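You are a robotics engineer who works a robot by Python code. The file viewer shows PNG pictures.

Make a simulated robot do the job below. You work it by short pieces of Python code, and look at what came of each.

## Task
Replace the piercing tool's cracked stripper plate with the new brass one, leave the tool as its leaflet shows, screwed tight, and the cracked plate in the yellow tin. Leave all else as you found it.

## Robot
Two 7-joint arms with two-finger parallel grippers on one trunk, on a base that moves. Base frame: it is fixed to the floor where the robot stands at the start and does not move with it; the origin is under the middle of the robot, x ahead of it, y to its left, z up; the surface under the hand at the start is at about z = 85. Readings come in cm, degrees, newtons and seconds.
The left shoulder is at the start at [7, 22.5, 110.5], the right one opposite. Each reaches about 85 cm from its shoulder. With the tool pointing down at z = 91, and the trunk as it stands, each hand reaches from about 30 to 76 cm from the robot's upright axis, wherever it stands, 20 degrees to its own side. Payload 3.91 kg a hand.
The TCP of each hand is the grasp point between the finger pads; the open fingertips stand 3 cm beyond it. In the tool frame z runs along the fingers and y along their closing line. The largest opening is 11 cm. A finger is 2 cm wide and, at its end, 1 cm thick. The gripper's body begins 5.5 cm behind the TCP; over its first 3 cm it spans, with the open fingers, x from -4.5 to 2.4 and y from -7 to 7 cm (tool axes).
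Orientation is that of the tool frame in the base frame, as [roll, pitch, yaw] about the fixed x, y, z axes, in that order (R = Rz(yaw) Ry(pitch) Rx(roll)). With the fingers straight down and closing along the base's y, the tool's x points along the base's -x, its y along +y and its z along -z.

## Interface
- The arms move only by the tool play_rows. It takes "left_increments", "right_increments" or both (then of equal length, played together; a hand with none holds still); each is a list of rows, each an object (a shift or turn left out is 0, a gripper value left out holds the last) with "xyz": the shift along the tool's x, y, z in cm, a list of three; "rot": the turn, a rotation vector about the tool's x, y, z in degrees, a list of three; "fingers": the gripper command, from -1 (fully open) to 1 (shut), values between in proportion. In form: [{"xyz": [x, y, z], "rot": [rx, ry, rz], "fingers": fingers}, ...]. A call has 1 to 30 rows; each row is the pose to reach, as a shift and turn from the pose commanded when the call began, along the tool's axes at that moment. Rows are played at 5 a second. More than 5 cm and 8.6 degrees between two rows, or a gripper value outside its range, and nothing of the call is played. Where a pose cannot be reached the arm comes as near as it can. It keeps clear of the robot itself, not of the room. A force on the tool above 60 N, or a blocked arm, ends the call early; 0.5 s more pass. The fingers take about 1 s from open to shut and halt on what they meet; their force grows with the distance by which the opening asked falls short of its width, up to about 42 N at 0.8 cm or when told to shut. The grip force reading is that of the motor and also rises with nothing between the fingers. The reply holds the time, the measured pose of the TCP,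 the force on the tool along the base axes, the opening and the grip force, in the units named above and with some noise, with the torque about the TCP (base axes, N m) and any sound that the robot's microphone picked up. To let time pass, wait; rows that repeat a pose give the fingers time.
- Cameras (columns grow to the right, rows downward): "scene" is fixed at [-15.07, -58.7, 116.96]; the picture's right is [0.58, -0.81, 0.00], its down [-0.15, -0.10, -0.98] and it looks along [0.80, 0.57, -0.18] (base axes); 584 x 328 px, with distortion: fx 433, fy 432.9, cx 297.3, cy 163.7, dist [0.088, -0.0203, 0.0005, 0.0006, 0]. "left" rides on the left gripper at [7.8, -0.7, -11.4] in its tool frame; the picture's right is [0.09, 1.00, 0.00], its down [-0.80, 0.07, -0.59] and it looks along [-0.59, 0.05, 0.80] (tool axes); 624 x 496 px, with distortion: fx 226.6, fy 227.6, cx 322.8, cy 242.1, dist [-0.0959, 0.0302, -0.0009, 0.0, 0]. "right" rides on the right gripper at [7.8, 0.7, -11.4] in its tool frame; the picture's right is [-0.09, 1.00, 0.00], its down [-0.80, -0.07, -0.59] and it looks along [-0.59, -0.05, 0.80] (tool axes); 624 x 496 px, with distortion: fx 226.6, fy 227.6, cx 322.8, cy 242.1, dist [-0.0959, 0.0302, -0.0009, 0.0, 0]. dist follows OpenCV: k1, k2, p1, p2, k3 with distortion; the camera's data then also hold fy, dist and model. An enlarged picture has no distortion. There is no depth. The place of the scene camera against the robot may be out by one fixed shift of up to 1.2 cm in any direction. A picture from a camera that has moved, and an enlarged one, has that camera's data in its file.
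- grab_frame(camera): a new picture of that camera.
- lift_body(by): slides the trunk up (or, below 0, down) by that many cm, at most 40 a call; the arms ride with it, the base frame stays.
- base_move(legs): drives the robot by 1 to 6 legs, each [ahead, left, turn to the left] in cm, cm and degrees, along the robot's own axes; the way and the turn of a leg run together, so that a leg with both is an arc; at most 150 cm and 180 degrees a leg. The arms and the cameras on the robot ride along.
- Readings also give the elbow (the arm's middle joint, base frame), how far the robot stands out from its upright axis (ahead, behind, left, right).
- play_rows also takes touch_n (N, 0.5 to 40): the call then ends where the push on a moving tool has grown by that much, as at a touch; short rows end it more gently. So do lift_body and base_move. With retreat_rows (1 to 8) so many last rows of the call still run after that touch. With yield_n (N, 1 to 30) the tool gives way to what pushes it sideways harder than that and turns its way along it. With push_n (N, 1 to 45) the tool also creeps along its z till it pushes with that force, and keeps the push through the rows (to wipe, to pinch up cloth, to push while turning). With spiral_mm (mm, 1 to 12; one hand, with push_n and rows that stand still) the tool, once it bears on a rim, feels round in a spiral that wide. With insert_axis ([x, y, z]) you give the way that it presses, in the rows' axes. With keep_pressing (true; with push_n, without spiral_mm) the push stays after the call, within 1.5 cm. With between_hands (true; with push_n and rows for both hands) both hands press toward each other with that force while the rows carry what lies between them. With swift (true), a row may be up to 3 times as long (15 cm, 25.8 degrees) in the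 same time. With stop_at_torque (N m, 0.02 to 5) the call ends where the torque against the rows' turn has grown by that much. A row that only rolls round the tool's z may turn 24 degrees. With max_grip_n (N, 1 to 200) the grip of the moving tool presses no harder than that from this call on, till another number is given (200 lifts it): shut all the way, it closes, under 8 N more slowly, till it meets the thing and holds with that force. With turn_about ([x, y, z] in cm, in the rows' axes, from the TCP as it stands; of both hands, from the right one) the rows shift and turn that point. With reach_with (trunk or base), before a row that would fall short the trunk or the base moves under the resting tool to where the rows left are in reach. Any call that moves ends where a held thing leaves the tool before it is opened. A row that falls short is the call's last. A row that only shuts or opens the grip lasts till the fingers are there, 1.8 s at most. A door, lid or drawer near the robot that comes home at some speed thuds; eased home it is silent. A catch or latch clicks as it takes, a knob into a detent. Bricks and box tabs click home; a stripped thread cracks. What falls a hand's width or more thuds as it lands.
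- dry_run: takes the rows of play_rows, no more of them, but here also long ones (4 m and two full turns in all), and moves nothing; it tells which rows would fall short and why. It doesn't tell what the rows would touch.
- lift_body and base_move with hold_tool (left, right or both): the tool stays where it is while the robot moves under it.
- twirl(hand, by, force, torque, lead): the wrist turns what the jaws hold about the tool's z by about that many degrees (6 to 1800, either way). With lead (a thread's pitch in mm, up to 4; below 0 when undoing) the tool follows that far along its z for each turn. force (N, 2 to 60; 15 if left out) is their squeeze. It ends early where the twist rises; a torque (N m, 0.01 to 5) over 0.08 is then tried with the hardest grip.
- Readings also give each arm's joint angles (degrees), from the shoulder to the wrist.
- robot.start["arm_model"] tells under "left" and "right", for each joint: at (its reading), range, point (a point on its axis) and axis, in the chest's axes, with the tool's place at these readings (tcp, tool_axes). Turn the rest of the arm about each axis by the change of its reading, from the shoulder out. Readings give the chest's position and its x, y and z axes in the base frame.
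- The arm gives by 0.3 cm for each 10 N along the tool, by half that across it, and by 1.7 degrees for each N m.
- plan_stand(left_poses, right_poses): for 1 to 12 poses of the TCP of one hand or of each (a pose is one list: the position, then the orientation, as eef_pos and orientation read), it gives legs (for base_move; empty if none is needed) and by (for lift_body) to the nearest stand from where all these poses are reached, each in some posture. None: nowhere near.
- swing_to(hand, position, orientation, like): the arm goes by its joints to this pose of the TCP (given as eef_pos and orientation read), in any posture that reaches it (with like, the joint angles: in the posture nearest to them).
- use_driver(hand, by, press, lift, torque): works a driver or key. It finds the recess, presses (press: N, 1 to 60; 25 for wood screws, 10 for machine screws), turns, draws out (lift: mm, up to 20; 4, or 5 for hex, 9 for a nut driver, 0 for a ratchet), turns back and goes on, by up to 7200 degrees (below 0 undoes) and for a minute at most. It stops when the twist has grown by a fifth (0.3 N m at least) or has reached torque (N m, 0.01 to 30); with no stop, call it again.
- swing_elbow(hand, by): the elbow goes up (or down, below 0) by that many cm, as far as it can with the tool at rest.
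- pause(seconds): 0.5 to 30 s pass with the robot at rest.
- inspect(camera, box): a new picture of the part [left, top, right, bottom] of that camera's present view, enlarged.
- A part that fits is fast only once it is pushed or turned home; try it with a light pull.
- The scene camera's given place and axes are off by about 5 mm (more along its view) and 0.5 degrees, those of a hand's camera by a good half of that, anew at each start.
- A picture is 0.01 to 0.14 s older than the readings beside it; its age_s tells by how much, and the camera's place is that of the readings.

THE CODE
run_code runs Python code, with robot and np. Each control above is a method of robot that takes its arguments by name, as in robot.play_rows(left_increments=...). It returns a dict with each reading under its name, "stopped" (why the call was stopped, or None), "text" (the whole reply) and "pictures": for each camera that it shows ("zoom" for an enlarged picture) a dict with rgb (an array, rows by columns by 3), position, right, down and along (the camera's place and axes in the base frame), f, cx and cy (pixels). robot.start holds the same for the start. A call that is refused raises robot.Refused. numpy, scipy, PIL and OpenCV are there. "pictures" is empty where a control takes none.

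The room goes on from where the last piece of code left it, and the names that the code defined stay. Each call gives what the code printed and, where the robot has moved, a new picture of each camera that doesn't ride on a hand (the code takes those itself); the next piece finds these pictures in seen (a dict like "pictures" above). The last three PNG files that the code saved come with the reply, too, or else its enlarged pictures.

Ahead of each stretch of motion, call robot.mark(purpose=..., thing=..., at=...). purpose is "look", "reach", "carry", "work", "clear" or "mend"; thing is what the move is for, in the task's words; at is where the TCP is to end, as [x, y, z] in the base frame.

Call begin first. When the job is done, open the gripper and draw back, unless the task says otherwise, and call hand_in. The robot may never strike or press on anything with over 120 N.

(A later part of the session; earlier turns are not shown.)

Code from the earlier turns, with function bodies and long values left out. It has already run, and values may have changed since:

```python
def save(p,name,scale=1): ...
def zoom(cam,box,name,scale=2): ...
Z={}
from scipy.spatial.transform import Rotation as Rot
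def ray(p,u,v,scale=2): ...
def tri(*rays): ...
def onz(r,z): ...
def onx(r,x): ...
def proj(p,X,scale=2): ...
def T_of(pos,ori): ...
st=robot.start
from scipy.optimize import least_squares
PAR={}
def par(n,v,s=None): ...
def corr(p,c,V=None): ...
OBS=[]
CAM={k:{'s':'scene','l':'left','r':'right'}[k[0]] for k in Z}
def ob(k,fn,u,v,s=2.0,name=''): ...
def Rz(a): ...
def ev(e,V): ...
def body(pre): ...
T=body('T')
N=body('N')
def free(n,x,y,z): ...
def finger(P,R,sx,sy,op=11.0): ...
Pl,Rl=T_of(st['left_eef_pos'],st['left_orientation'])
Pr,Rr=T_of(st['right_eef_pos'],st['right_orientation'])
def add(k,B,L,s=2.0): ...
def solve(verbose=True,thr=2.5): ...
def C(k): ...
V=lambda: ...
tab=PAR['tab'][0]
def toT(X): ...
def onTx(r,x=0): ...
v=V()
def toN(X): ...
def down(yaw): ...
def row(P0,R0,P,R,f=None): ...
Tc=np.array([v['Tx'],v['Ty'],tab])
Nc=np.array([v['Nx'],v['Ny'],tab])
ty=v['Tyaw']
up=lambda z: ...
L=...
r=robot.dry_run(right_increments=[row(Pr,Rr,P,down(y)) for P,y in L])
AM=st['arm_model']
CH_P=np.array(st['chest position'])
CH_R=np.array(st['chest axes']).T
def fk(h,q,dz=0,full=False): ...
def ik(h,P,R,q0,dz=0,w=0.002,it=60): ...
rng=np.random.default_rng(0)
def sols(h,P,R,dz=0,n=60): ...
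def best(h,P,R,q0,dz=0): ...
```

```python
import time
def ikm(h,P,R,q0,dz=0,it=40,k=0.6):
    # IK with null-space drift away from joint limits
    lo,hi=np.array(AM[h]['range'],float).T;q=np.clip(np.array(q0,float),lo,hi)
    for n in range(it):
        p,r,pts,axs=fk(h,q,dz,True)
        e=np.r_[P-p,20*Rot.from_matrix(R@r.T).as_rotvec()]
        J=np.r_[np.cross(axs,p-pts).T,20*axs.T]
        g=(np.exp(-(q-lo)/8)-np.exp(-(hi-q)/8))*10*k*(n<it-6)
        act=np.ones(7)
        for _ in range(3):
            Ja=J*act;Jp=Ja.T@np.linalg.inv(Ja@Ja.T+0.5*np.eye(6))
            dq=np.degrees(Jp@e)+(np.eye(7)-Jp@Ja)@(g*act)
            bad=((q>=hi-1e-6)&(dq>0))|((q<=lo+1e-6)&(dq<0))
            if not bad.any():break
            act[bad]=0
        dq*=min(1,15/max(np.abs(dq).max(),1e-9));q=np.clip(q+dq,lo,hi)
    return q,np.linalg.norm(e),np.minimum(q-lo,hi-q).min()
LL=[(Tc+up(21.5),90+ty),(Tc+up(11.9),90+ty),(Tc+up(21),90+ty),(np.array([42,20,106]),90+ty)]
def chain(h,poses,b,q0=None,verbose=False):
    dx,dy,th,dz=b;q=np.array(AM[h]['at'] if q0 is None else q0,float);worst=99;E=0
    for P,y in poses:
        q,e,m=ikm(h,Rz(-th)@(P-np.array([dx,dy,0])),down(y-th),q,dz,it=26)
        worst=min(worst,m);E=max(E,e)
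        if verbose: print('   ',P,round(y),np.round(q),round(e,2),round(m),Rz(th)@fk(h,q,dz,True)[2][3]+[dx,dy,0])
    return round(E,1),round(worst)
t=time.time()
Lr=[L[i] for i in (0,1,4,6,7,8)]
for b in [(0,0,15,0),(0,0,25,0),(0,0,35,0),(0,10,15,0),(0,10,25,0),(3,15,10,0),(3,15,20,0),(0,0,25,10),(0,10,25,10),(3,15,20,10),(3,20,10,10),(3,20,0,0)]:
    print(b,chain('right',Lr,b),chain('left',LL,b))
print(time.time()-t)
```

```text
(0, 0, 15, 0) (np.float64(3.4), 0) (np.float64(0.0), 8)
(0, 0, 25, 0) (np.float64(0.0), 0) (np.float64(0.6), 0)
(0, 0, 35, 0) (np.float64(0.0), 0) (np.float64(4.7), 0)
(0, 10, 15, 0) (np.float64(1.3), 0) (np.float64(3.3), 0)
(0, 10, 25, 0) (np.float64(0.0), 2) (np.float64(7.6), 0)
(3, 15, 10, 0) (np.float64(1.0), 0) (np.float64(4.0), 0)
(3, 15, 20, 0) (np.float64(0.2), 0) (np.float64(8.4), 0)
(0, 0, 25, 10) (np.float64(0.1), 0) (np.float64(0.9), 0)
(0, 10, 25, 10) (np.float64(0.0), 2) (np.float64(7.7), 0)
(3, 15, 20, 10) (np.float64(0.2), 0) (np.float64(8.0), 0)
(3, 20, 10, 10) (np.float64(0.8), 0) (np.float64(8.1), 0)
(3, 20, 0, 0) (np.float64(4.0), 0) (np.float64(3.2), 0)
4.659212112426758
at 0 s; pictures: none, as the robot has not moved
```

```python
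for b in [(0,0,22,0),(3,0,20,0),(3,-5,25,0),(3,-10,30,0),(3,-5,30,0)]:
    print(b);print(chain('right',Lr,b,verbose=True),chain('left',LL,b,verbose=True))
print('--- other shoulder posture')
qB=[150,15,-125,110,-55,50,97]
for b in [(0,0,8,0),(0,0,12,0),(0,0,15,5),(4,0,6,0),(6,0,0,0),(3,0,10,5)]:
    print(b);print(chain('right',Lr,b,qB,verbose=b[2]==12),chain('left',LL,b,verbose=b[2]==12))
```

```text
(0, 0, 22, 0)
    [ 40.41  -4.48 102.93] -94 [-15. 140.  44. 128. -68.  47. 101.] 0.0 7 [ 28.88 -32.43 132.98]
    [40.41 -4.48 92.43] -94 [-33. 136.  44. 134. -63.  27. 105.] 0.0 10 [ 34.81 -31.66 128.6 ]
    [ 61.5 -32.3  88.5] 176 [-32. 120.  13.  84. -69.  27. 126.] 0.0 15 [ 33.78 -38.46 122.29]
    [68.44 -9.83 94.93] -95 [-62. 147.  52.  59. -84.  31.  47.] 0.08 0 [ 42.38 -23.35 121.73]
    [68.44 -9.83 88.53] -95 [-63. 147.  43.  65. -70.  33.  55.] 0.0 0 [ 42.77 -23.38 120.73]
    [68.44 -9.83 98.93] -95 [-55. 147.  48.  61. -84.  35.  47.] 0.87 0 [ 41.16 -23.92 124.11]
    [ 40.41  -4.48 106.43] 86 [ 151.  -22. -111.   75.  -54.   65.   82.] 0.0 1 [ 15.83  16.79 133.78]
    [40.41 -4.48 96.83] 86 [ 138.  -22. -111.   80.  -54.   49.   85.] 0.0 1 [ 20.36  18.3  130.  ]
    [ 40.41  -4.48 105.93] 86 [ 150.  -22. -111.   75.  -56.   64.   81.] 0.0 1 [ 16.29  16.95 133.47]
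    [ 42  20 106] 86 [ 149.    6. -128.   93.  -59.   57.   57.] 0.0 19 [ 12.74  31.37 135.5 ]
(np.float64(0.9), 0) (np.float64(0.0), 1)
(3, 0, 20, 0)
    [ 40.41  -4.48 102.93] -94 [-15. 140.  50. 132. -66.  48. 106.] 0.0 7 [ 30.69 -33.25 133.11]
    [40.41 -4.48 92.43] -94 [-34. 137.  50. 137. -63.  27. 110.] 0.0 7 [ 37.2  -32.02 128.67]
    [ 61.5 -32.3  88.5] 176 [-29. 118.  13.  91. -71.  24. 128.] 0.0 13 [ 34.44 -40.5  122.15]
    [68.44 -9.83 94.93] -95 [-56. 147.  47.  70. -79.  34.  55.] 0.0 0 [ 43.49 -25.29 123.75]
    [68.44 -9.83 88.53] -95 [-60. 146.  42.  74. -68.  32.  61.] 0.0 1 [ 44.29 -25.37 122.02]
    [68.44 -9.83 98.93] -95 [-53. 147.  49.  68. -84.  34.  51.] 0.41 0 [ 42.86 -25.47 124.84]
    [ 40.41  -4.48 106.43] 86 [ 150.  -16. -106.   83.  -57.   61.   86.] 0.0 7 [ 18.97  19.14 134.81]
    [40.41 -4.48 96.83] 86 [ 138.  -17. -107.   89.  -55.   46.   90.] 0.0 6 [ 23.65  20.14 130.96]
    [ 40.41  -4.48 105.93] 86 [ 149.  -16. -106.   83.  -59.   60.   85.] 0.0 7 [ 19.49  19.31 134.48]
    [ 42  20 106] 86 [ 151.   14. -125.  102.  -62.   54.   59.] 0.0 19 [ 14.45  34.16 135.64]
(np.float64(0.4), 0) (np.float64(0.0), 6)
(3, -5, 25, 0)
    [ 40.41  -4.48 102.93] -94 [-19. 142.  54. 130. -66.  48. 113.] 0.0 5 [ 34.65 -34.24 133.15]
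    [40.41 -4.48 92.43] -94 [-39. 139.  54. 135. -64.  27. 117.] 0.0 8 [ 41.   -32.31 128.27]
    [ 61.5 -32.3  88.5] 176 [-19. 116.   5.  98. -71.  22. 136.] 0.0 13 [ 35.95 -44.08 122.43]
    [68.44 -9.83 94.93] -95 [-52. 147.  41.  74. -74.  37.  63.] 0.0 0 [ 44.72 -27.26 125.1 ]
    [68.44 -9.83 88.53] -95 [-58. 145.  41.  77. -67.  32.  67.] 0.0 2 [ 45.99 -27.56 122.47]
    [68.44 -9.83 98.93] -95 [-52. 147.  47.  69. -84.  36.  56.] 0.0 0 [ 44.65 -27.07 125.29]
    [ 40.41  -4.48 106.43] 86 [ 150.  -13. -107.   86.  -57.   60.   80.] 0.0 10 [ 16.89  16.92 135.19]
    [40.41 -4.48 96.83] 86 [ 138.  -14. -108.   92.  -55.   45.   85.] 0.0 9 [ 21.48  18.32 131.36]
    [ 40.41  -4.48 105.93] 86 [ 149.  -13. -106.   86.  -59.   59.   79.] 0.0 10 [ 17.45  17.19 134.81]
    [ 42  20 106] 86 [ 150.   12. -128.   97.  -62.   55.   50.] 0.0 19 [ 12.39  29.46 135.43]
(np.float64(0.0), 0) (np.float64(0.0), 9)
(3, -10, 30, 0)
    [ 40.41  -4.48 102.93] -94 [-24. 144.  57. 128. -68.  47. 119.] 0.0 3 [ 38.25 -34.61 133.  ]
    [40.41 -4.48 92.43] -94 [-43. 142.  58. 132. -66.  26. 123.] 0.0 5 [ 44.17 -32.2  127.72]
    [ 61.5 -32.3  88.5] 176 [-11. 115.  -2. 103. -71.  21. 142.] 0.0 13 [ 37.78 -47.31 122.46]
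    [68.44 -9.83 94.93] -95 [-51. 146.  39.  76. -73.  37.  68.] 0.0 1 [ 46.22 -29.13 125.47]
    [68.44 -9.83 88.53] -95 [-57. 144.  40.  78. -66.  31.  72.] 0.0 3 [ 47.62 -29.36 122.69]
    [68.44 -9.83 98.93] -95 [-49. 147.  43.  72. -81.  38.  63.] 0.0 0 [ 45.8  -28.83 126.23]
    [ 40.41  -4.48 106.43] 86 [ 150.  -11. -109.   88.  -56.   60.   74.] 0.0 12 [ 14.58  14.06 135.4 ]
    [40.41 -4.48 96.83] 86 [ 138.  -12. -109.   94.  -54.   45.   79.] 0.0 11 [ 19.02  15.94 131.6 ]
    [ 40.41  -4.48 105.93] 86 [ 149.  -11. -107.   88.  -59.   58.   73.] 0.0 12 [ 15.17  14.43 134.98]
    [ 42  20 106] 86 [ 148.    9. -131.   91.  -62.   56.   41.] 0.0 16 [ 11.04  24.31 134.99]
(np.float64(0.0), 0) (np.float64(0.0), 11)
(3, -5, 30, 0)
    [ 40.41  -4.48 102.93] -94 [-12. 138.  47. 135. -66.  49. 115.] 0.0 9 [ 35.14 -34.46 132.86]
    [40.41 -4.48 92.43] -94 [-31. 135.  46. 140. -62.  27. 119.] 0.0 4 [ 41.3  -32.14 128.89]
    [ 61.5 -32.3  88.5] 176 [  0. 114. -15. 100. -71.  21. 134.] 0.0 13 [ 35.84 -43.86 122.24]
    [68.44 -9.83 94.93] -95 [-42. 143.  27.  82. -66.  40.  68.] 0.0 4 [ 44.5  -26.96 127.34]
    [68.44 -9.83 88.53] -95 [-51. 139.  31.  83. -63.  32.  70.] 0.0 8 [ 46.43 -27.59 123.9 ]
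    [68.44 -9.83 98.93] -95 [-41. 144.  31.  79. -74.  42.  63.] 0.0 3 [ 43.97 -26.84 128.11]
    [ 40.41  -4.48 106.43] 86 [ 152.  -18. -106.   82.  -55.   62.   78.] 0.0 5 [ 15.24  15.47 134.84]
    [40.41 -4.48 96.83] 86 [ 139.  -19. -107.   88.  -54.   47.   82.] 0.0 4 [ 19.77  17.15 131.01]
    [ 40.41  -4.48 105.93] 86 [ 150.  -18. -105.   82.  -57.   61.   77.] 0.0 5 [ 15.82  15.76 134.44]
    [ 42  20 106] 86 [ 149.    6. -127.   93.  -59.   57.   49.] 0.0 20 [ 11.53  27.58 135.45]
(np.float64(0.0), 3) (np.float64(0.0), 4)
--- other shoulder posture
(0, 0, 8, 0)
(np.float64(1.0), 0) (np.float64(0.0), 16)
(0, 0, 12, 0)
    [ 40.41  -4.48 102.93] -94 [ 154.   31. -125.  120.  -66.   46.   98.] 0.0 16 [ 27.06 -31.53 133.75]
    [40.41 -4.48 92.43] -94 [ 139.   32. -127.  125.  -60.   28.  103.] 0.0 19 [ 32.47 -30.88 129.42]
    [ 61.5 -32.3  88.5] 176 [ 122.   51. -136.   73.  -76.   24.  122.] 0.0 8 [ 33.53 -38.91 119.66]
    [68.44 -9.83 94.93] -95 [ 115.   10. -142.   44.  -76.   50.   46.] 0.0 5 [ 39.41 -18.54 121.69]
    [68.44 -9.83 88.53] -95 [ 109.   13. -135.   46.  -72.   41.   49.] 0.0 12 [ 40.55 -20.07 118.55]
    [68.44 -9.83 98.93] -95 [ 116.    5. -147.   36.  -82.   58.   38.] 0.0 0 [ 38.92 -16.32 122.26]
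    [ 40.41  -4.48 106.43] 86 [ 148.  -11. -112.   84.  -59.   60.   85.] 0.0 12 [ 19.47  19.36 134.72]
    [40.41 -4.48 96.83] 86 [ 136.  -11. -112.   90.  -56.   45.   90.] 0.0 12 [ 24.06  20.35 130.88]
    [ 40.41  -4.48 105.93] 86 [ 147.  -11. -112.   84.  -60.   59.   84.] 0.0 12 [ 19.92  19.52 134.42]
    [ 42  20 106] 86 [ 151.   19. -130.  102.  -66.   53.   58.] 0.0 17 [ 15.06  34.87 135.12]
(np.float64(0.0), 0) (np.float64(0.0), 12)
(0, 0, 15, 5)
(np.float64(0.0), 8) (np.float64(0.0), 7)
(4, 0, 6, 0)
(np.float64(0.0), 6) (np.float64(0.0), 12)
(6, 0, 0, 0)
(np.float64(0.0), 7) (np.float64(0.0), 6)
(3, 0, 10, 5)
(np.float64(0.0), 11) (np.float64(0.0), 15)
at 0 s; pictures: none, as the robot has not moved
```

```python
Z['r0']=robot.grab_frame(camera='right')['pictures']['right'];CAM['r0']='right'
for uv in [(430,174),(750,160),(1000,158),(1200,150)]: print('table edge',onz(ray(C('r0'),*uv),tab))
for z in (10,25,35):
    print(z,[np.round(onz(ray(C('r0'),*uv),z)[:2]) for uv in [(630,5),(665,85),(740,130),(820,118),(895,68),(930,2)]])
zoom('scene',[0,200,260,328],'z1.png',2)
zoom('right',[280,0,520,110],'z2.png',1)
Lr=[L[0],L[1],L[4],(Nc+up(9)+[-3,0,0],-95),L[7],(Nc+up(7),-95)]
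res=[]
for dx in (4,):
  for dy in (-4,-7,-10):
    for th in (24,28,32):
      for dz in (0,5,10):
        b=(dx,dy,th,dz);a=chain('right',Lr,b);c=chain('left',LL[:2],b);print(b,float(a[0]),a[1],float(c[0]),c[1])
```

```text
table edge [ 28.28 -39.69  84.93]
table edge [ 29.64 -17.01  84.93]
table edge [30.61  0.86 84.93]
table edge [31.63 14.37 84.93]
10 [array([  5., -25.]), array([ 17., -20.]), array([25., -5.]), array([25., 11.]), array([18., 25.]), array([ 9., 29.])]
25 [array([  8., -25.]), array([ 19., -20.]), array([26., -7.]), array([25.,  7.]), array([19., 18.]), array([12., 22.])]
35 [array([ 10., -25.]), array([ 20., -21.]), array([26., -9.]), array([26.,  3.]), array([20., 14.]), array([14., 17.])]
(4, -4, 24, 0) 0.0 2 0.0 9
(4, -4, 24, 5) 0.0 2 0.0 7
(4, -4, 24, 10) 0.1 0 0.0 5
(4, -4, 28, 0) 0.0 3 0.0 5
(4, -4, 28, 5) 0.0 3 0.0 3
(4, -4, 28, 10) 0.0 3 0.0 1
(4, -4, 32, 0) 0.0 0 0.0 1
(4, -4, 32, 5) 3.1 0 0.0 0
(4, -4, 32, 10) 0.0 0 0.1 0
(4, -7, 24, 0) 0.0 0 0.0 14
(4, -7, 24, 5) 0.0 0 0.0 12
(4, -7, 24, 10) 1.3 0 0.0 10
(4, -7, 28, 0) 0.0 4 0.0 10
(4, -7, 28, 5) 0.0 4 0.0 8
(4, -7, 28, 10) 0.0 1 0.0 6
(4, -7, 32, 0) 0.0 4 0.0 6
(4, -7, 32, 5) 0.0 4 0.0 4
(4, -7, 32, 10) 0.0 1 0.0 2
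(4, -10, 24, 0) 0.7 0 0.0 18
(4, -10, 24, 5) 1.4 0 0.0 16
(4, -10, 24, 10) 2.7 0 0.0 14
(4, -10, 28, 0) 0.0 1 0.0 14
(4, -10, 28, 5) 0.0 0 0.0 12
(4, -10, 28, 10) 0.6 0 0.0 10
(4, -10, 32, 0) 0.0 5 0.0 10
(4, -10, 32, 5) 0.0 6 0.0 8
(4, -10, 32, 10) 0.0 3 0.0 6
at 0 s; pictures: z1.png, z2.png
```

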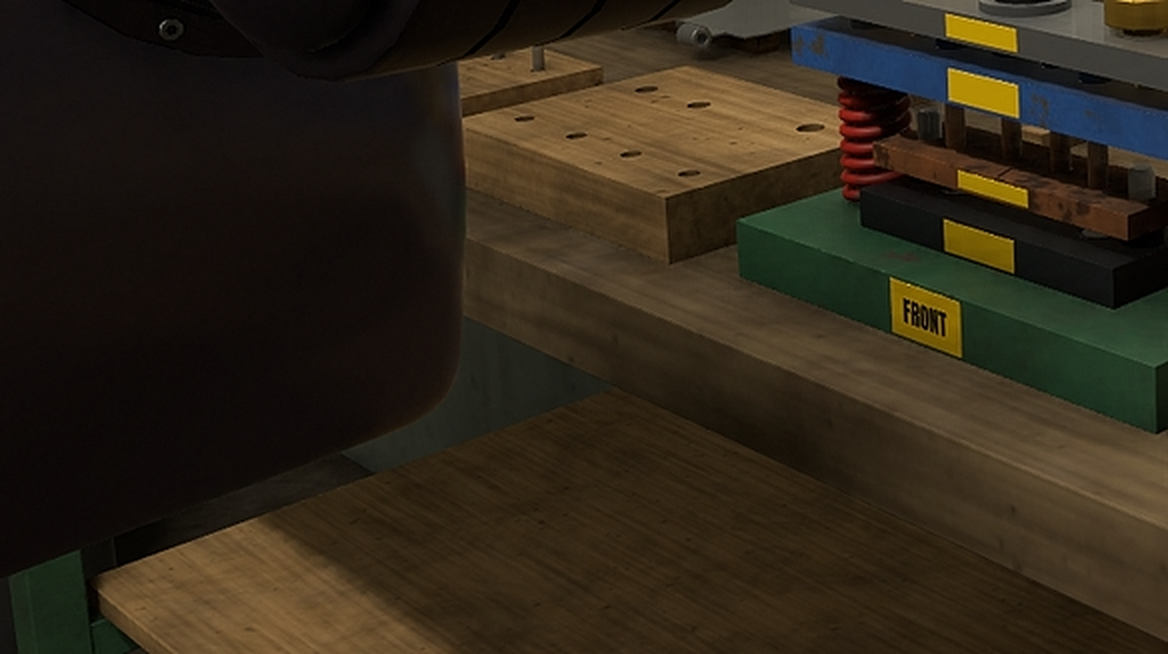

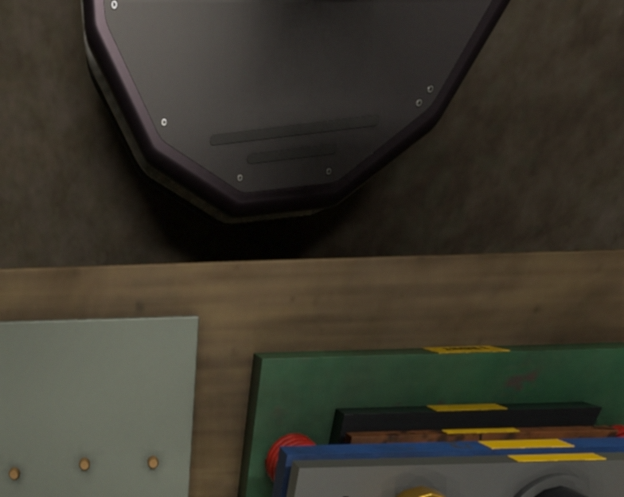

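```python
Lr=[L[0],L[1],L[4],(Nc+up(11),-95),L[7],(Nc+up(7),-95),L[0]]
for th in (26,30,34,38,42):
    for dz in (0,-4,4):
        a=chain('right',Lr,(0,0,th,dz));print(th,dz,float(a[0]),a[1])
chain('right',Lr,(0,0,34,0),verbose=True)
chain('left',LL[:3],(0,0,0,0),verbose=True)
```

```text
26 0 0.0 1
26 -4 0.0 0
26 4 0.0 2
30 0 0.0 4
30 -4 0.0 2
30 4 0.0 4
34 0 0.0 1
34 -4 0.0 2
34 4 0.0 1
38 0 0.4 0
38 -4 0.0 0
38 4 0.3 0
42 0 1.4 0
42 -4 1.0 0
42 4 1.2 0
    [ 40.41  -4.48 102.93] -94 [  7. 133.  24. 138. -70.  50. 101.] 0.0 6 [ 29.75 -32.96 131.46]
    [40.41 -4.48 92.43] -94 [ -8. 127.  20. 143. -64.  27. 107.] 0.0 1 [ 35.4  -31.87 128.36]
    [ 61.5 -32.3  88.5] 176 [  9. 115. -30.  90. -70.  25. 123.] 0.0 14 [ 33.75 -37.66 122.36]
    [68.44 -9.83 95.93] -95 [-35. 139.  14.  80. -65.  43.  60.] 0.0 8 [ 41.54 -22.55 128.01]
    [68.44 -9.83 88.53] -95 [-43. 134.  17.  81. -59.  35.  64.] 0.0 13 [ 43.57 -23.43 124.46]
    [68.44 -9.83 91.93] -95 [-40. 135.  18.  81. -64.  37.  61.] 0.0 12 [ 42.82 -23.49 125.69]
    [ 40.41  -4.48 102.93] -94 [  6. 132.  26. 137. -72.  49. 101.] 0.0 7 [ 30.32 -33.1  131.02]
    [ 40.41  -4.48 106.43] 86 [ 148.    2. -115.   95.  -62.   56.   90.] 0.0 22 [ 23.75  21.87 135.43]
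    [40.41 -4.48 96.83] 86 [ 137.    3. -116.  101.  -57.   41.   97.] 0.0 26 [ 28.26  22.05 131.76]
    [ 40.41  -4.48 105.93] 86 [ 148.    2. -115.   95.  -62.   55.   91.] 0.0 22 [ 23.93  21.92 135.32]
at 0 s; pictures: none, as the robot has not moved
```

```python
from scipy.interpolate import CubicSpline, PchipInterpolator
CMD={'left':(Pl.copy(),Rl.copy()),'right':(Pr.copy(),Rr.copy())}
FING={'left':-1.0,'right':-1.0}
LAST={}
def fcmd(op): return 1-2*op/11.0
def show(r,hs=('left','right')):
    LAST.update({k:v for k,v in r.items() if k!='pictures'})
    print('t',r.get('time'),'stopped:',r['stopped'])
    for h in hs: print(' ',h,r[h+'_eef_pos'],r[h+'_orientation'],'F',r[h+'_ft_force'],'T',r[h+'_torque'],'open',r[h+'_opening'],r[h+'_grip_force'],'q',r[h+'_joint angles'])
    known=('time','left_','right_','trunk','robot x','stands','chest')
    ex=[l for l in r['text'].split('\n') if not l.startswith(known)]
    print('  base',r['robot x, y, heading'],'chest',r['chest position'],ex)
def meas(h,r=None):
    r=r or LAST;return T_of(r[h+'_eef_pos'],r[h+'_orientation'])
def path(h,wps,f=None,v=3.0,w=7.5,nmin=3,fspan=(0,1)):
    # wps: list of (P,R); smooth path from the commanded pose; v cm and w degrees per row at most
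    P0,R0=CMD[h];Ps=[P0]+[np.array(p,float) for p,_ in wps];Rs=[R0]+[r for _,r in wps]
    rv=np.array([np.degrees(Rot.from_matrix(r@R0.T).as_rotvec()) for r in Rs]);Ps=np.array(Ps)
    d=np.maximum(np.linalg.norm(np.diff(Ps,axis=0),axis=1)/v,np.linalg.norm(np.diff(rv,axis=0),axis=1)/w)
    s=np.r_[0,np.cumsum(np.maximum(d,1e-3))];sp=PchipInterpolator(s,np.c_[Ps,rv])
    n=max(nmin,int(np.ceil(s[-1]))+2)
    while True:
        sv=np.minimum(1,np.minimum(np.arange(1,n+1),np.arange(n,0,-1))/2.6);t=np.cumsum(sv)/sv.sum()
        X=sp(t*s[-1]);D=np.diff(np.r_[[np.r_[P0,0,0,0]],X],axis=0)
        if np.linalg.norm(D[:,:3],axis=1).max()<=min(4.9,v*1.15) and np.linalg.norm(D[:,3:],axis=1).max()<=8.4:break
        n+=1
    rows=[]
    for i,x in enumerate(X):
        ff=None
        if f is not None: ff=FING[h]+(f-FING[h])*np.clip(((i+1)/n-fspan[0])/(fspan[1]-fspan[0]),0,1)
        rows.append(row(P0,R0,x[:3],Rot.from_rotvec(np.radians(x[3:])).as_matrix()@R0,ff))
    return rows
def go(h,wps,f=None,v=3.0,w=7.5,nmin=3,fspan=(0,1),hold=0,dry=False,**kw):
    rows=path(h,wps,f,v,w,nmin,fspan);rows+=[rows[-1]]*hold
    if dry:
        r=robot.dry_run(**{h+'_increments':rows});print(len(rows),r['text']);return r
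    r=robot.play_rows(**{h+'_increments':rows},**kw)
    if f is not None: FING[h]=f
    CMD[h]=(np.array(wps[-1][0],float),wps[-1][1]) if not r['stopped'] else meas(h,r)
    show(r,(h,));return r
def mark(p,t,at): robot.mark(purpose=p,thing=t,at=[round(float(a),1) for a in at])
def hz(h,key,box,name=None,scale=2):
    p=robot.inspect(camera=h,box=box)['pictures']['zoom'];Z[key]=p;CAM[key]=h
    if name: save(p,name,scale)
    return p
def hf(h,key,name=None):
    p=robot.grab_frame(camera=h)['pictures'][h];Z[key]=p;CAM[key]=h
    if name: save(p,name,2)
    return p
RL=down(90+ty)
mark('reach','upper half of the piercing tool',Tc+up(11.9))
r=go('left',[(Tc+up(21.5),RL)],f=fcmd(7.0))
hf('left','l3','z1.png');hz('left','l4',[200,20,460,230],'z2.png');
```

```text
t 4.0 stopped: None
  left [40.38, -4.23, 106.49] [180.0, -0.2, 86.6] F [-0.2, 0.5, -0.2] T [0.0, 0.02, 0.0] open 6.99 0.0 q [152.7, 1.7, -119.3, 97.4, -53.1, 58.6, 95.5]
  base [0.39, 0.34, -0.1] chest [0.32, -0.1, 110.42] ["left joints allow a turn about the tool's z of: [300.0, -90.0]"]
at 4 s; pictures: scene, z1.png, z2.png
```

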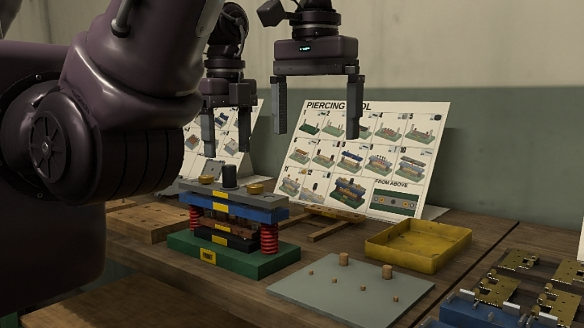

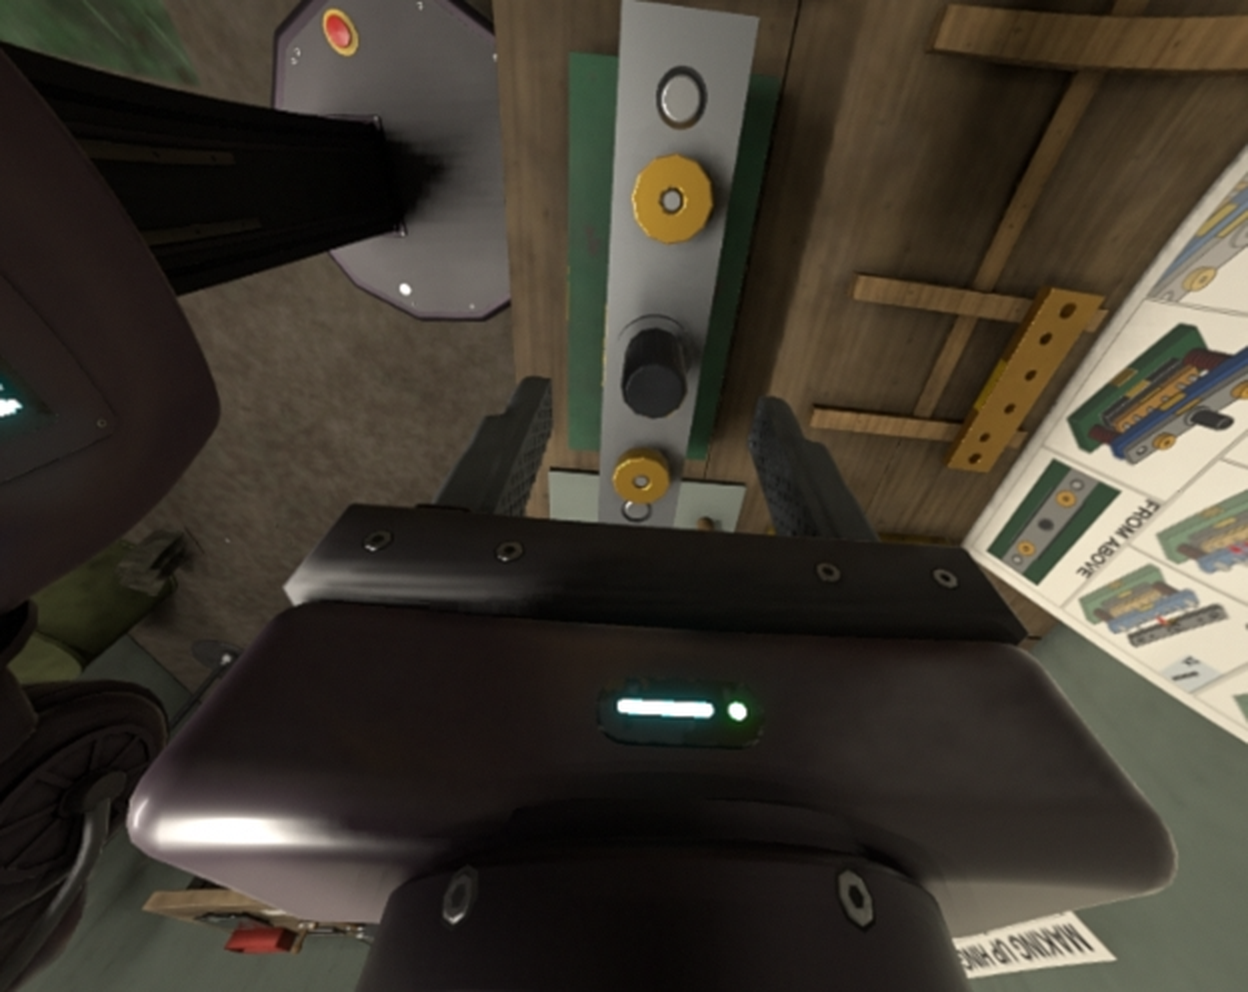

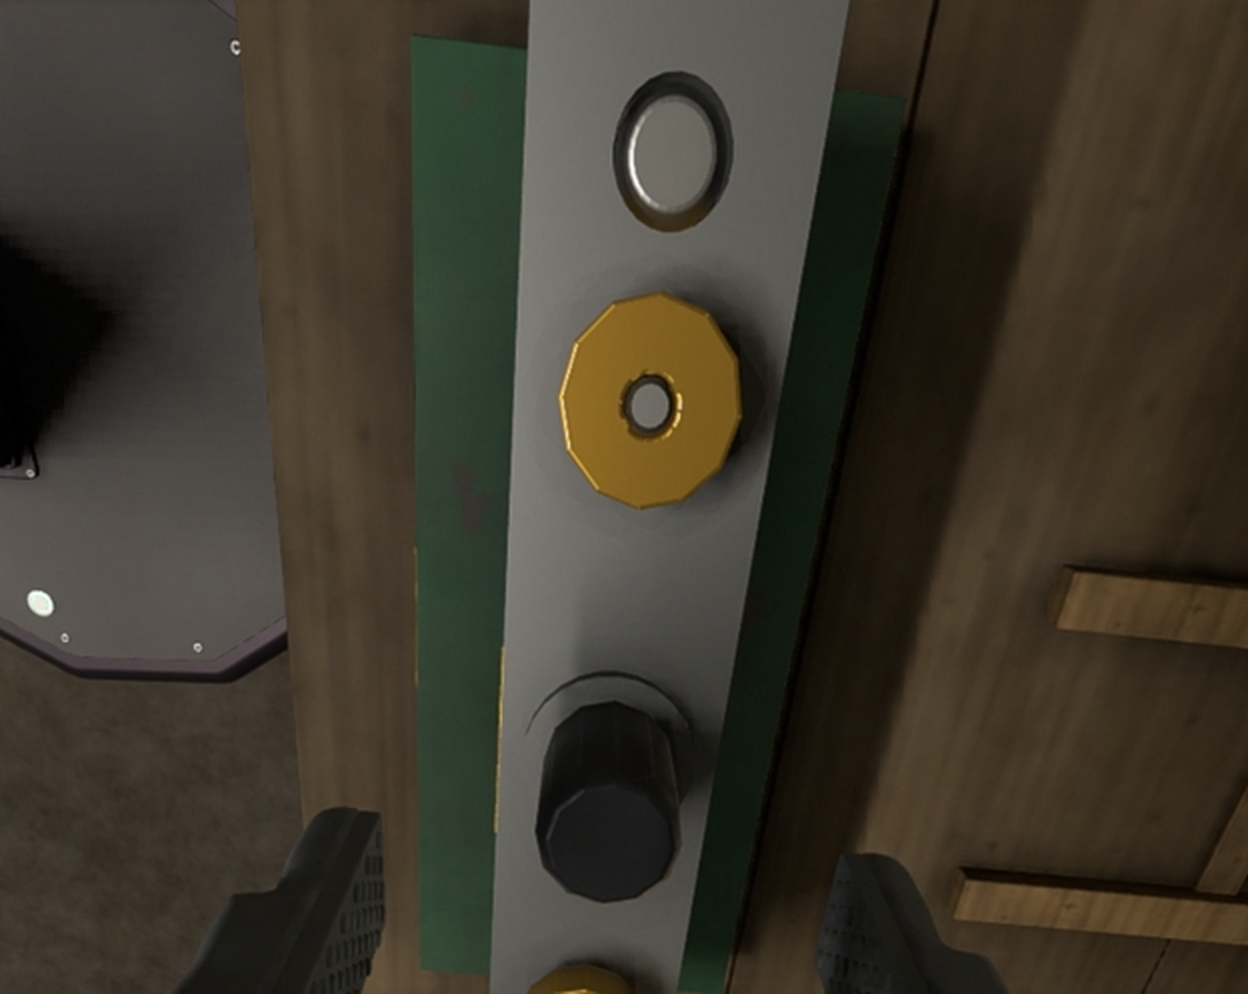

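```python
print(proj(C('l4'),[T(*a)(V()) for a in [('-bW','bL','bH'),('bW','bL','bH'),('-bW','-bL','bH'),('bW','-bL','bH'),(0,'py','t1'),(0,'ny','nz'),(0,0,'shz')]]))
hz('left','l5',[440,130,580,250],'z1.png')
print(Z['l3']['position'],Z['l4']['position'],Z['l5']['position'])
hz('scene','s7',[170,100,310,200],'z2.png');
```

```text
[[419.04  18.5 ]
 [918.3   82.48]
 [425.6  964.03]
 [728.19 989.52]
 [684.84 133.19]
 [661.18 389.37]
 [619.42 834.13]]
[ 40.01   3.5  117.92] [ 40.01   3.5  117.92] [ 40.01   3.5  117.92]
at 4 s; pictures: z1.png, z2.png
```

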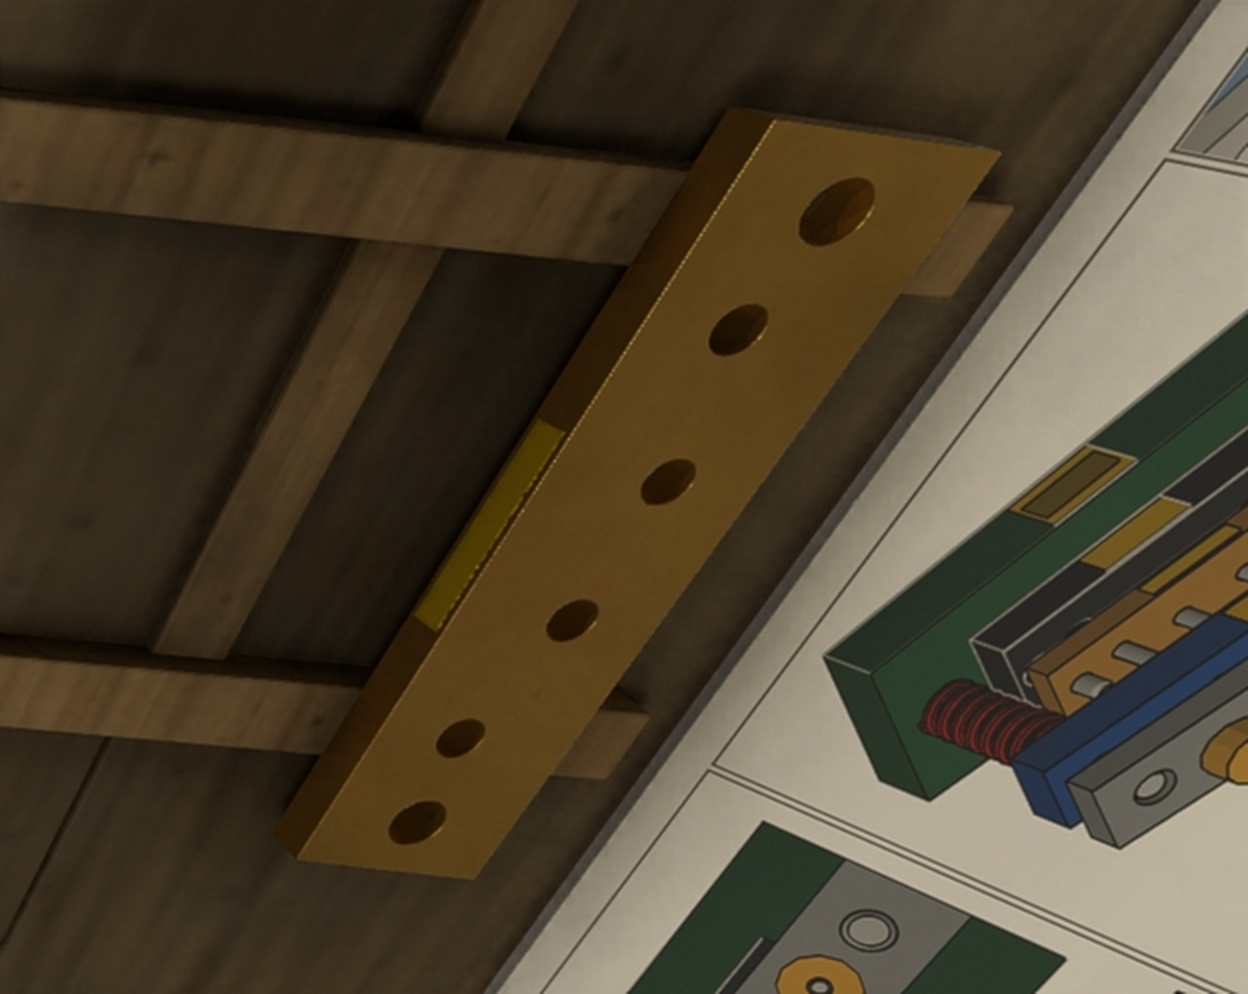

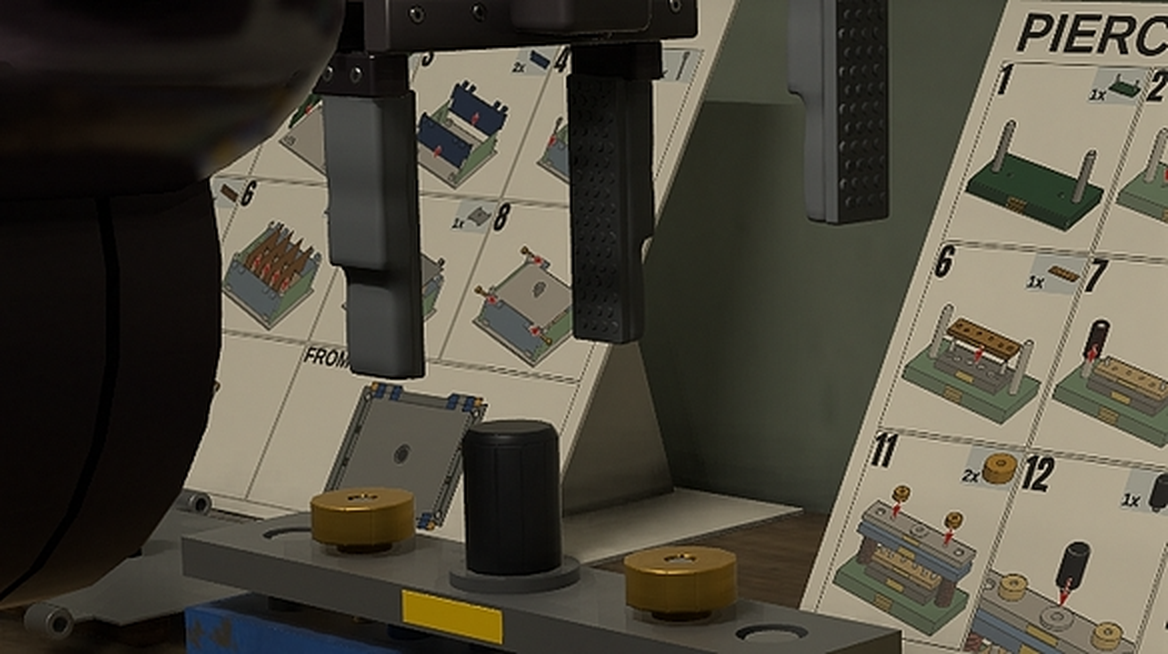

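```python
GRP={}
def grp(name,keys,st_=0.06,sr=0.1):
    for k in keys: GRP[k]=name
    for i in range(3): par(f'{name}_t{i}',0,st_);par(f'{name}_r{i}',0,sr)
def Cv(k,V=None):
    p=Z[k]
    if k in GRP: p=corr(p,GRP[k],V)
    return corr(p,CAM[k],V)
C=lambda k:Cv(k)
def solve(verbose=True,thr=2.5):
    names=list(PAR)
    bykey={}
    for i,o in enumerate(OBS): bykey.setdefault(o[0],[]).append(i)
    UV=np.array([o[2] for o in OBS]);S=np.array([o[3] for o in OBS])[:,None]
    mu=np.array([PAR[n][1] for n in names]);sg=np.array([PAR[n][2] or 100 for n in names])
    def res(x):
        V=dict(zip(names,x));out=np.zeros_like(UV)
        for k,idx in bykey.items(): out[idx]=proj(Cv(k,V),[OBS[i][1](V) for i in idx])
        return np.r_[((out-UV)/S).ravel(),(x-mu)/sg]
    r=least_squares(res,[PAR[n][0] for n in names],loss='soft_l1',f_scale=2,max_nfev=25)
    cov=np.linalg.inv(r.jac.T@r.jac)
    for n,v in zip(names,r.x): PAR[n][0]=v
    if verbose:
        print('rms',np.sqrt(np.mean(r.fun**2)))
        print('  '.join(f'{n}={v:.2f}±{s:.2f}' for n,v,s in zip(names,r.x,np.sqrt(np.diag(cov))) if not n.startswith(('rail','mat','hole','peg'))))
        for i,o in enumerate(OBS):
            e=r.fun[2*i:2*i+2]
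            if np.abs(e).max()>thr: print('out',o[0],o[1].name,e*o[3])
_ev={}
def ev(e,V):
    if not isinstance(e,str): return e
    if e not in _ev:_ev[e]=compile(e,'e','eval')
    return eval(_ev[e],{},V)
grp('gL0',['l0','l1','l2']);grp('gR0',['r0','r1','r2','r3'])
grp('gL1',['l3','l4','l5'])
# 'lf'/'rf' finger points ride with the hand: no pose noise for them
add('l4',T,[('-bW','bL','bH',412,36),('bW','bL','bH',905,100),('-bW','-bL','bH',421,969),('bW','-bL','bH',723,993),(0,'py','t1',673,151),(0,'ny','nz',650,405),(0,0,'shz',608,843)],2)
add('l3',T,[('-uW','uL','t1',622,1),('uW','uL','t1',758,17),(0,'-ny','nz',641,481)],1.5)
top='n0+s1-s0'
add('l5',N,[('-sW','sL',top,773,120),('sW','sL',top,1001,153),('-sW','-sL',top,298,859),('sW','-sL',top,475,879),('-sW','sL','n0',730,108),('-sW','-sL','n0',275,830),(0,'hy',top,837,212),(0,'-hy',top,417,822)],3)
P1,R1=meas('left')
for (sx,sy),uv in zip([(1,-1),(-1,-1),(1,1),(-1,1)],[(380,813),(384,912),(844,855),(817,950)]): ob('l4',finger(P1,R1,sx,sy,7.0),*uv,4)
for (sx,sy),uv in zip([(-1,-1),(1,1),(-1,1)],[(425,377),(574,338),(620,344)]): ob('s7',finger(P1,R1,sx,sy,7.0),*uv,4)
solve()
```

```text
rms 0.5639153181441683
scene_t0=-0.04±0.15  scene_r0=0.21±0.08  scene_t1=1.51±0.14  scene_r1=0.30±0.11  scene_t2=0.63±0.19  scene_r2=0.37±0.05  left_t0=-0.19±0.04  left_r0=-0.13±0.10  left_t1=0.32±0.07  left_r1=-0.48±0.11  left_t2=0.58±0.09  left_r2=-0.33±0.11  right_t0=0.27±0.04  right_r0=-0.36±0.11  right_t1=0.19±0.07  right_r1=-0.00±0.11  right_t2=0.26±0.09  right_r2=-0.09±0.11  tab=85.02±0.12  fw=0.93±0.02  fz=2.98±0.09  Tx=40.38±0.03  Ty=-4.50±0.03  Tyaw=-3.54±0.10  bL=11.91±0.03  bW=5.45±0.02  bH=2.45±0.04  dL=7.24±0.03  dW=2.76±0.02  dH=4.00±0.05  sL=7.25±0.02  sW=1.98±0.02  s0=4.83±0.05  s1=5.81±0.05  uL=11.94±0.02  uW=2.27±0.01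  u0=8.45±0.05  u1=10.03±0.05  t0=10.98±0.05  t1=12.17±0.05  ny=6.37±0.02  nz=13.67±0.05  py=9.57±0.03  shz=16.43±0.06  Nx=68.37±0.09  Ny=-9.81±0.06  Nyaw=-5.20±0.17  n0=1.08±0.05  hy=6.09±0.03  mh=0.71±0.06  gL0_t0=-0.04±0.05  gL0_r0=-0.02±0.08  gL0_t1=-0.02±0.05  gL0_r1=-0.03±0.08  gL0_t2=-0.01±0.05  gL0_r2=-0.04±0.08  gR0_t0=0.06±0.05  gR0_r0=-0.00±0.08  gR0_t1=0.01±0.04  gR0_r1=0.01±0.08  gR0_t2=-0.02±0.05  gR0_r2=-0.04±0.09  gL1_t0=0.12±0.04  gL1_r0=0.09±0.09  gL1_t1=-0.06±0.04  gL1_r1=0.04±0.08  gL1_t2=-0.11±0.06  gL1_r2=0.01±0.08
at 4 s; pictures: none, as the robot has not moved
```

```python
def truepose(h,k,P,R):
    # hand pose corrected by the group correction of picture k
    a=corr(Z[k],CAM[k]);b=Cv(k)
    Ra=np.stack([a['right'],a['down'],a['along']],1);Rb=np.stack([b['right'],b['down'],b['along']],1)
    D=Rb@Ra.T
    return b['position']+D@(P-a['position']),D@R
v=V();tab=v['tab'];Tc=np.array([v['Tx'],v['Ty'],tab]);ty=v['Tyaw']
Pt,Rt=truepose('left','l4',P1,R1);print(Pt,Rot.from_matrix(Rt).as_euler('xyz',degrees=True))
CMD['left']=(Pt,Rt)   # rows are relative, so take the best estimate of where the hand is
RL=down(90+ty);PG=Tc+up(11.9)
r=go('left',[(Tc+up(18),RL),(PG,RL)],v=2.0)
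hz('scene','s8',[160,140,310,260],'z1.png');hf('left','l6','z2.png');
```

```text
[ 40.5   -4.09 106.53] [179.97  -0.29  86.62]
t 5.9 stopped: None
  left [40.23, -4.83, 97.0] [-180.0, 0.4, 86.2] F [0.0, -0.9, -0.2] T [-0.03, -0.01, -0.01] open 6.99 0.0 q [142.0, 1.1, -120.2, 103.4, -48.1, 44.1, 101.4]
  base [0.39, 0.34, -0.1] chest [0.33, -0.11, 110.45] ["left joints allow a turn about the tool's z of: [180.0, -80.0]"]
at 6 s; pictures: scene, z1.png, z2.png
```

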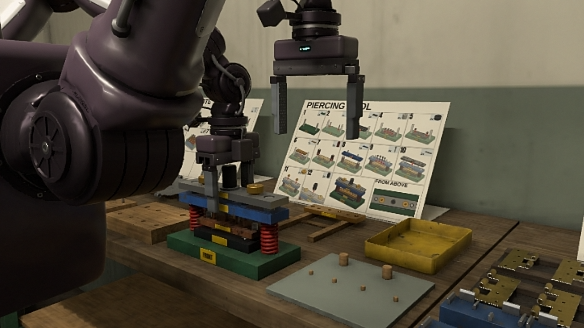

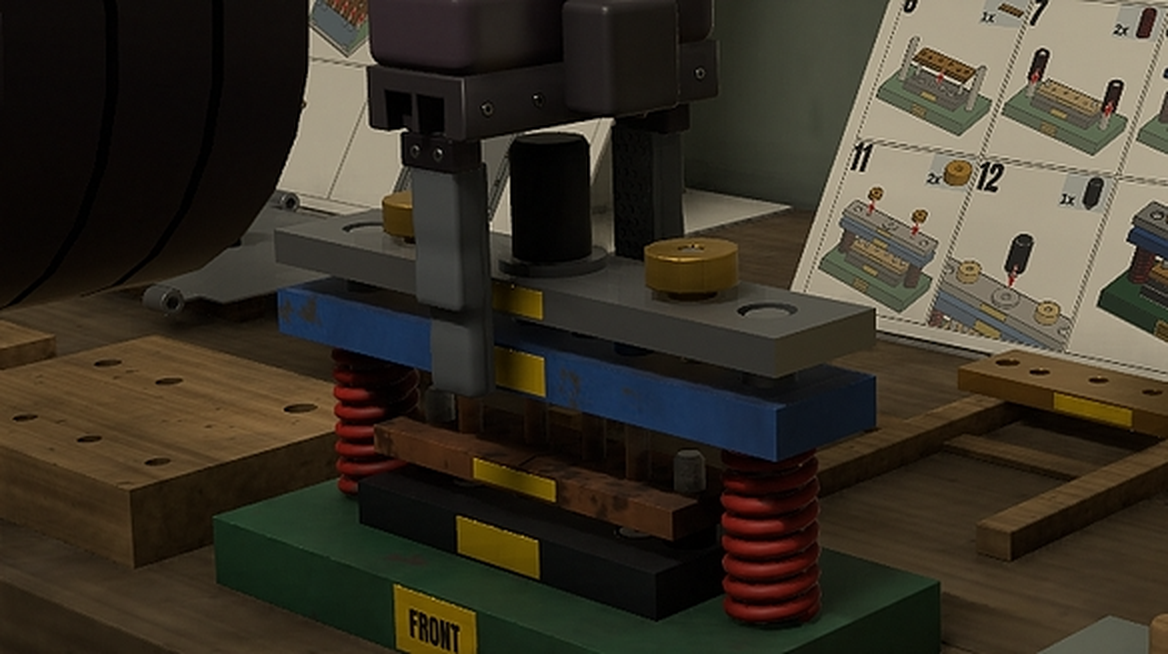

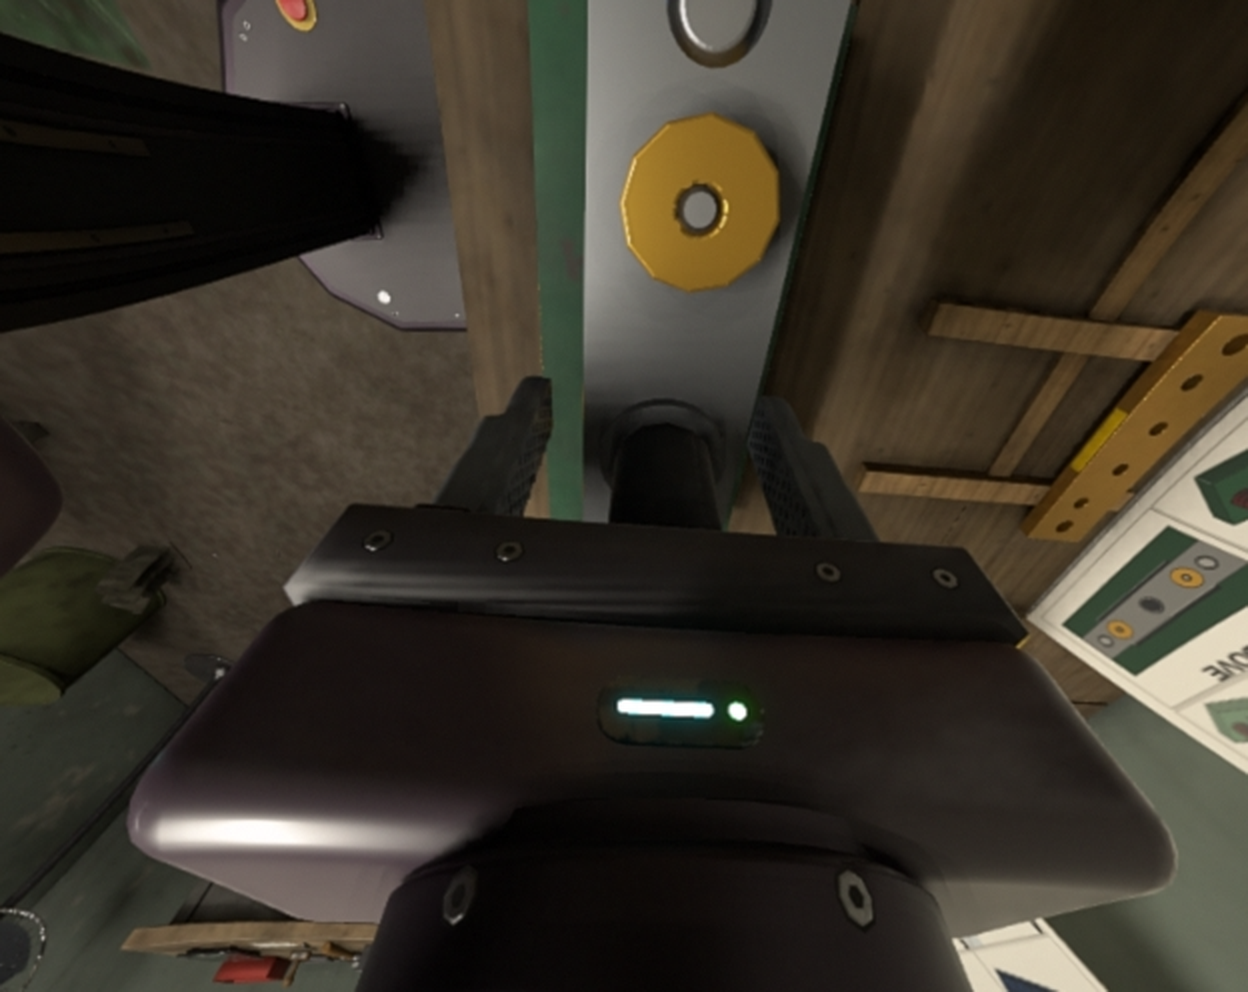

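```python
P2,R2=meas('left');c=C('l6')
def inhand(X,P,R): return R.T@(X-P)
print('nut',toT(onz(ray(c,701,209),tab+v['nz'])))
for uv in [(588,5),(584,300),(582,515),(850,5),(787,280),(730,520)]: print(toT(onz(ray(c,*uv),tab+v['t1'])))
print('hand in T',toT(P2))
```

```text
nut [-0.14  6.15 13.67]
[-2.41  9.02 12.17]
[-2.44  3.93 12.17]
[-2.49 -2.66 12.17]
[ 2.13  9.39 12.17]
[ 2.17  4.8  12.17]
[ 2.22 -2.43 12.17]
hand in T [-0.13 -0.34 11.98]
at 6 s; pictures: none, as the robot has not moved
```

```python
r=robot.play_rows(left_increments=[{'fingers':1.0}]);FING['left']=1.0;show(r,('left',))
hf('left','l7');P3,R3=meas('left');REF0=dict(LAST)
if 4.1<r['left_opening']<4.9:
    mark('carry','upper half of the piercing tool',PG+up(9))
    r=go('left',[(PG+up(3.0),RL)],v=0.5,hold=2,touch_n=35)
hz('scene','s9',[160,130,310,260],'z1.png');hf('left','l8','z2.png');
```

```text
t 7.0 stopped: None
  left [40.35, -4.79, 97.19] [179.9, 0.3, 86.2] F [3.3, -2.5, 0.3] T [-0.03, -0.03, -0.02] open 4.59 42.0 q [142.2, 1.1, -120.2, 103.4, -48.3, 44.0, 101.3]
  base [0.4, 0.34, -0.1] chest [0.4, -0.2, 110.49] ["left joints allow a turn about the tool's z of: [180.0, -80.0]"]
t 9.2 stopped: None
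  left [40.18, -4.81, 99.65] [-179.9, 0.3, 86.3] F [5.4, -2.6, -28.7] T [-0.2, -0.18, 0.04] open 4.59 42.3 q [144.8, 2.1, -118.6, 102.6, -50.5, 47.7, 100.0]
  base [0.39, 0.34, -0.1] chest [0.64, -0.16, 110.52] ["left joints allow a turn about the tool's z of: [300.0, -80.0]"]
at 9 s; pictures: scene, z1.png, z2.png
```

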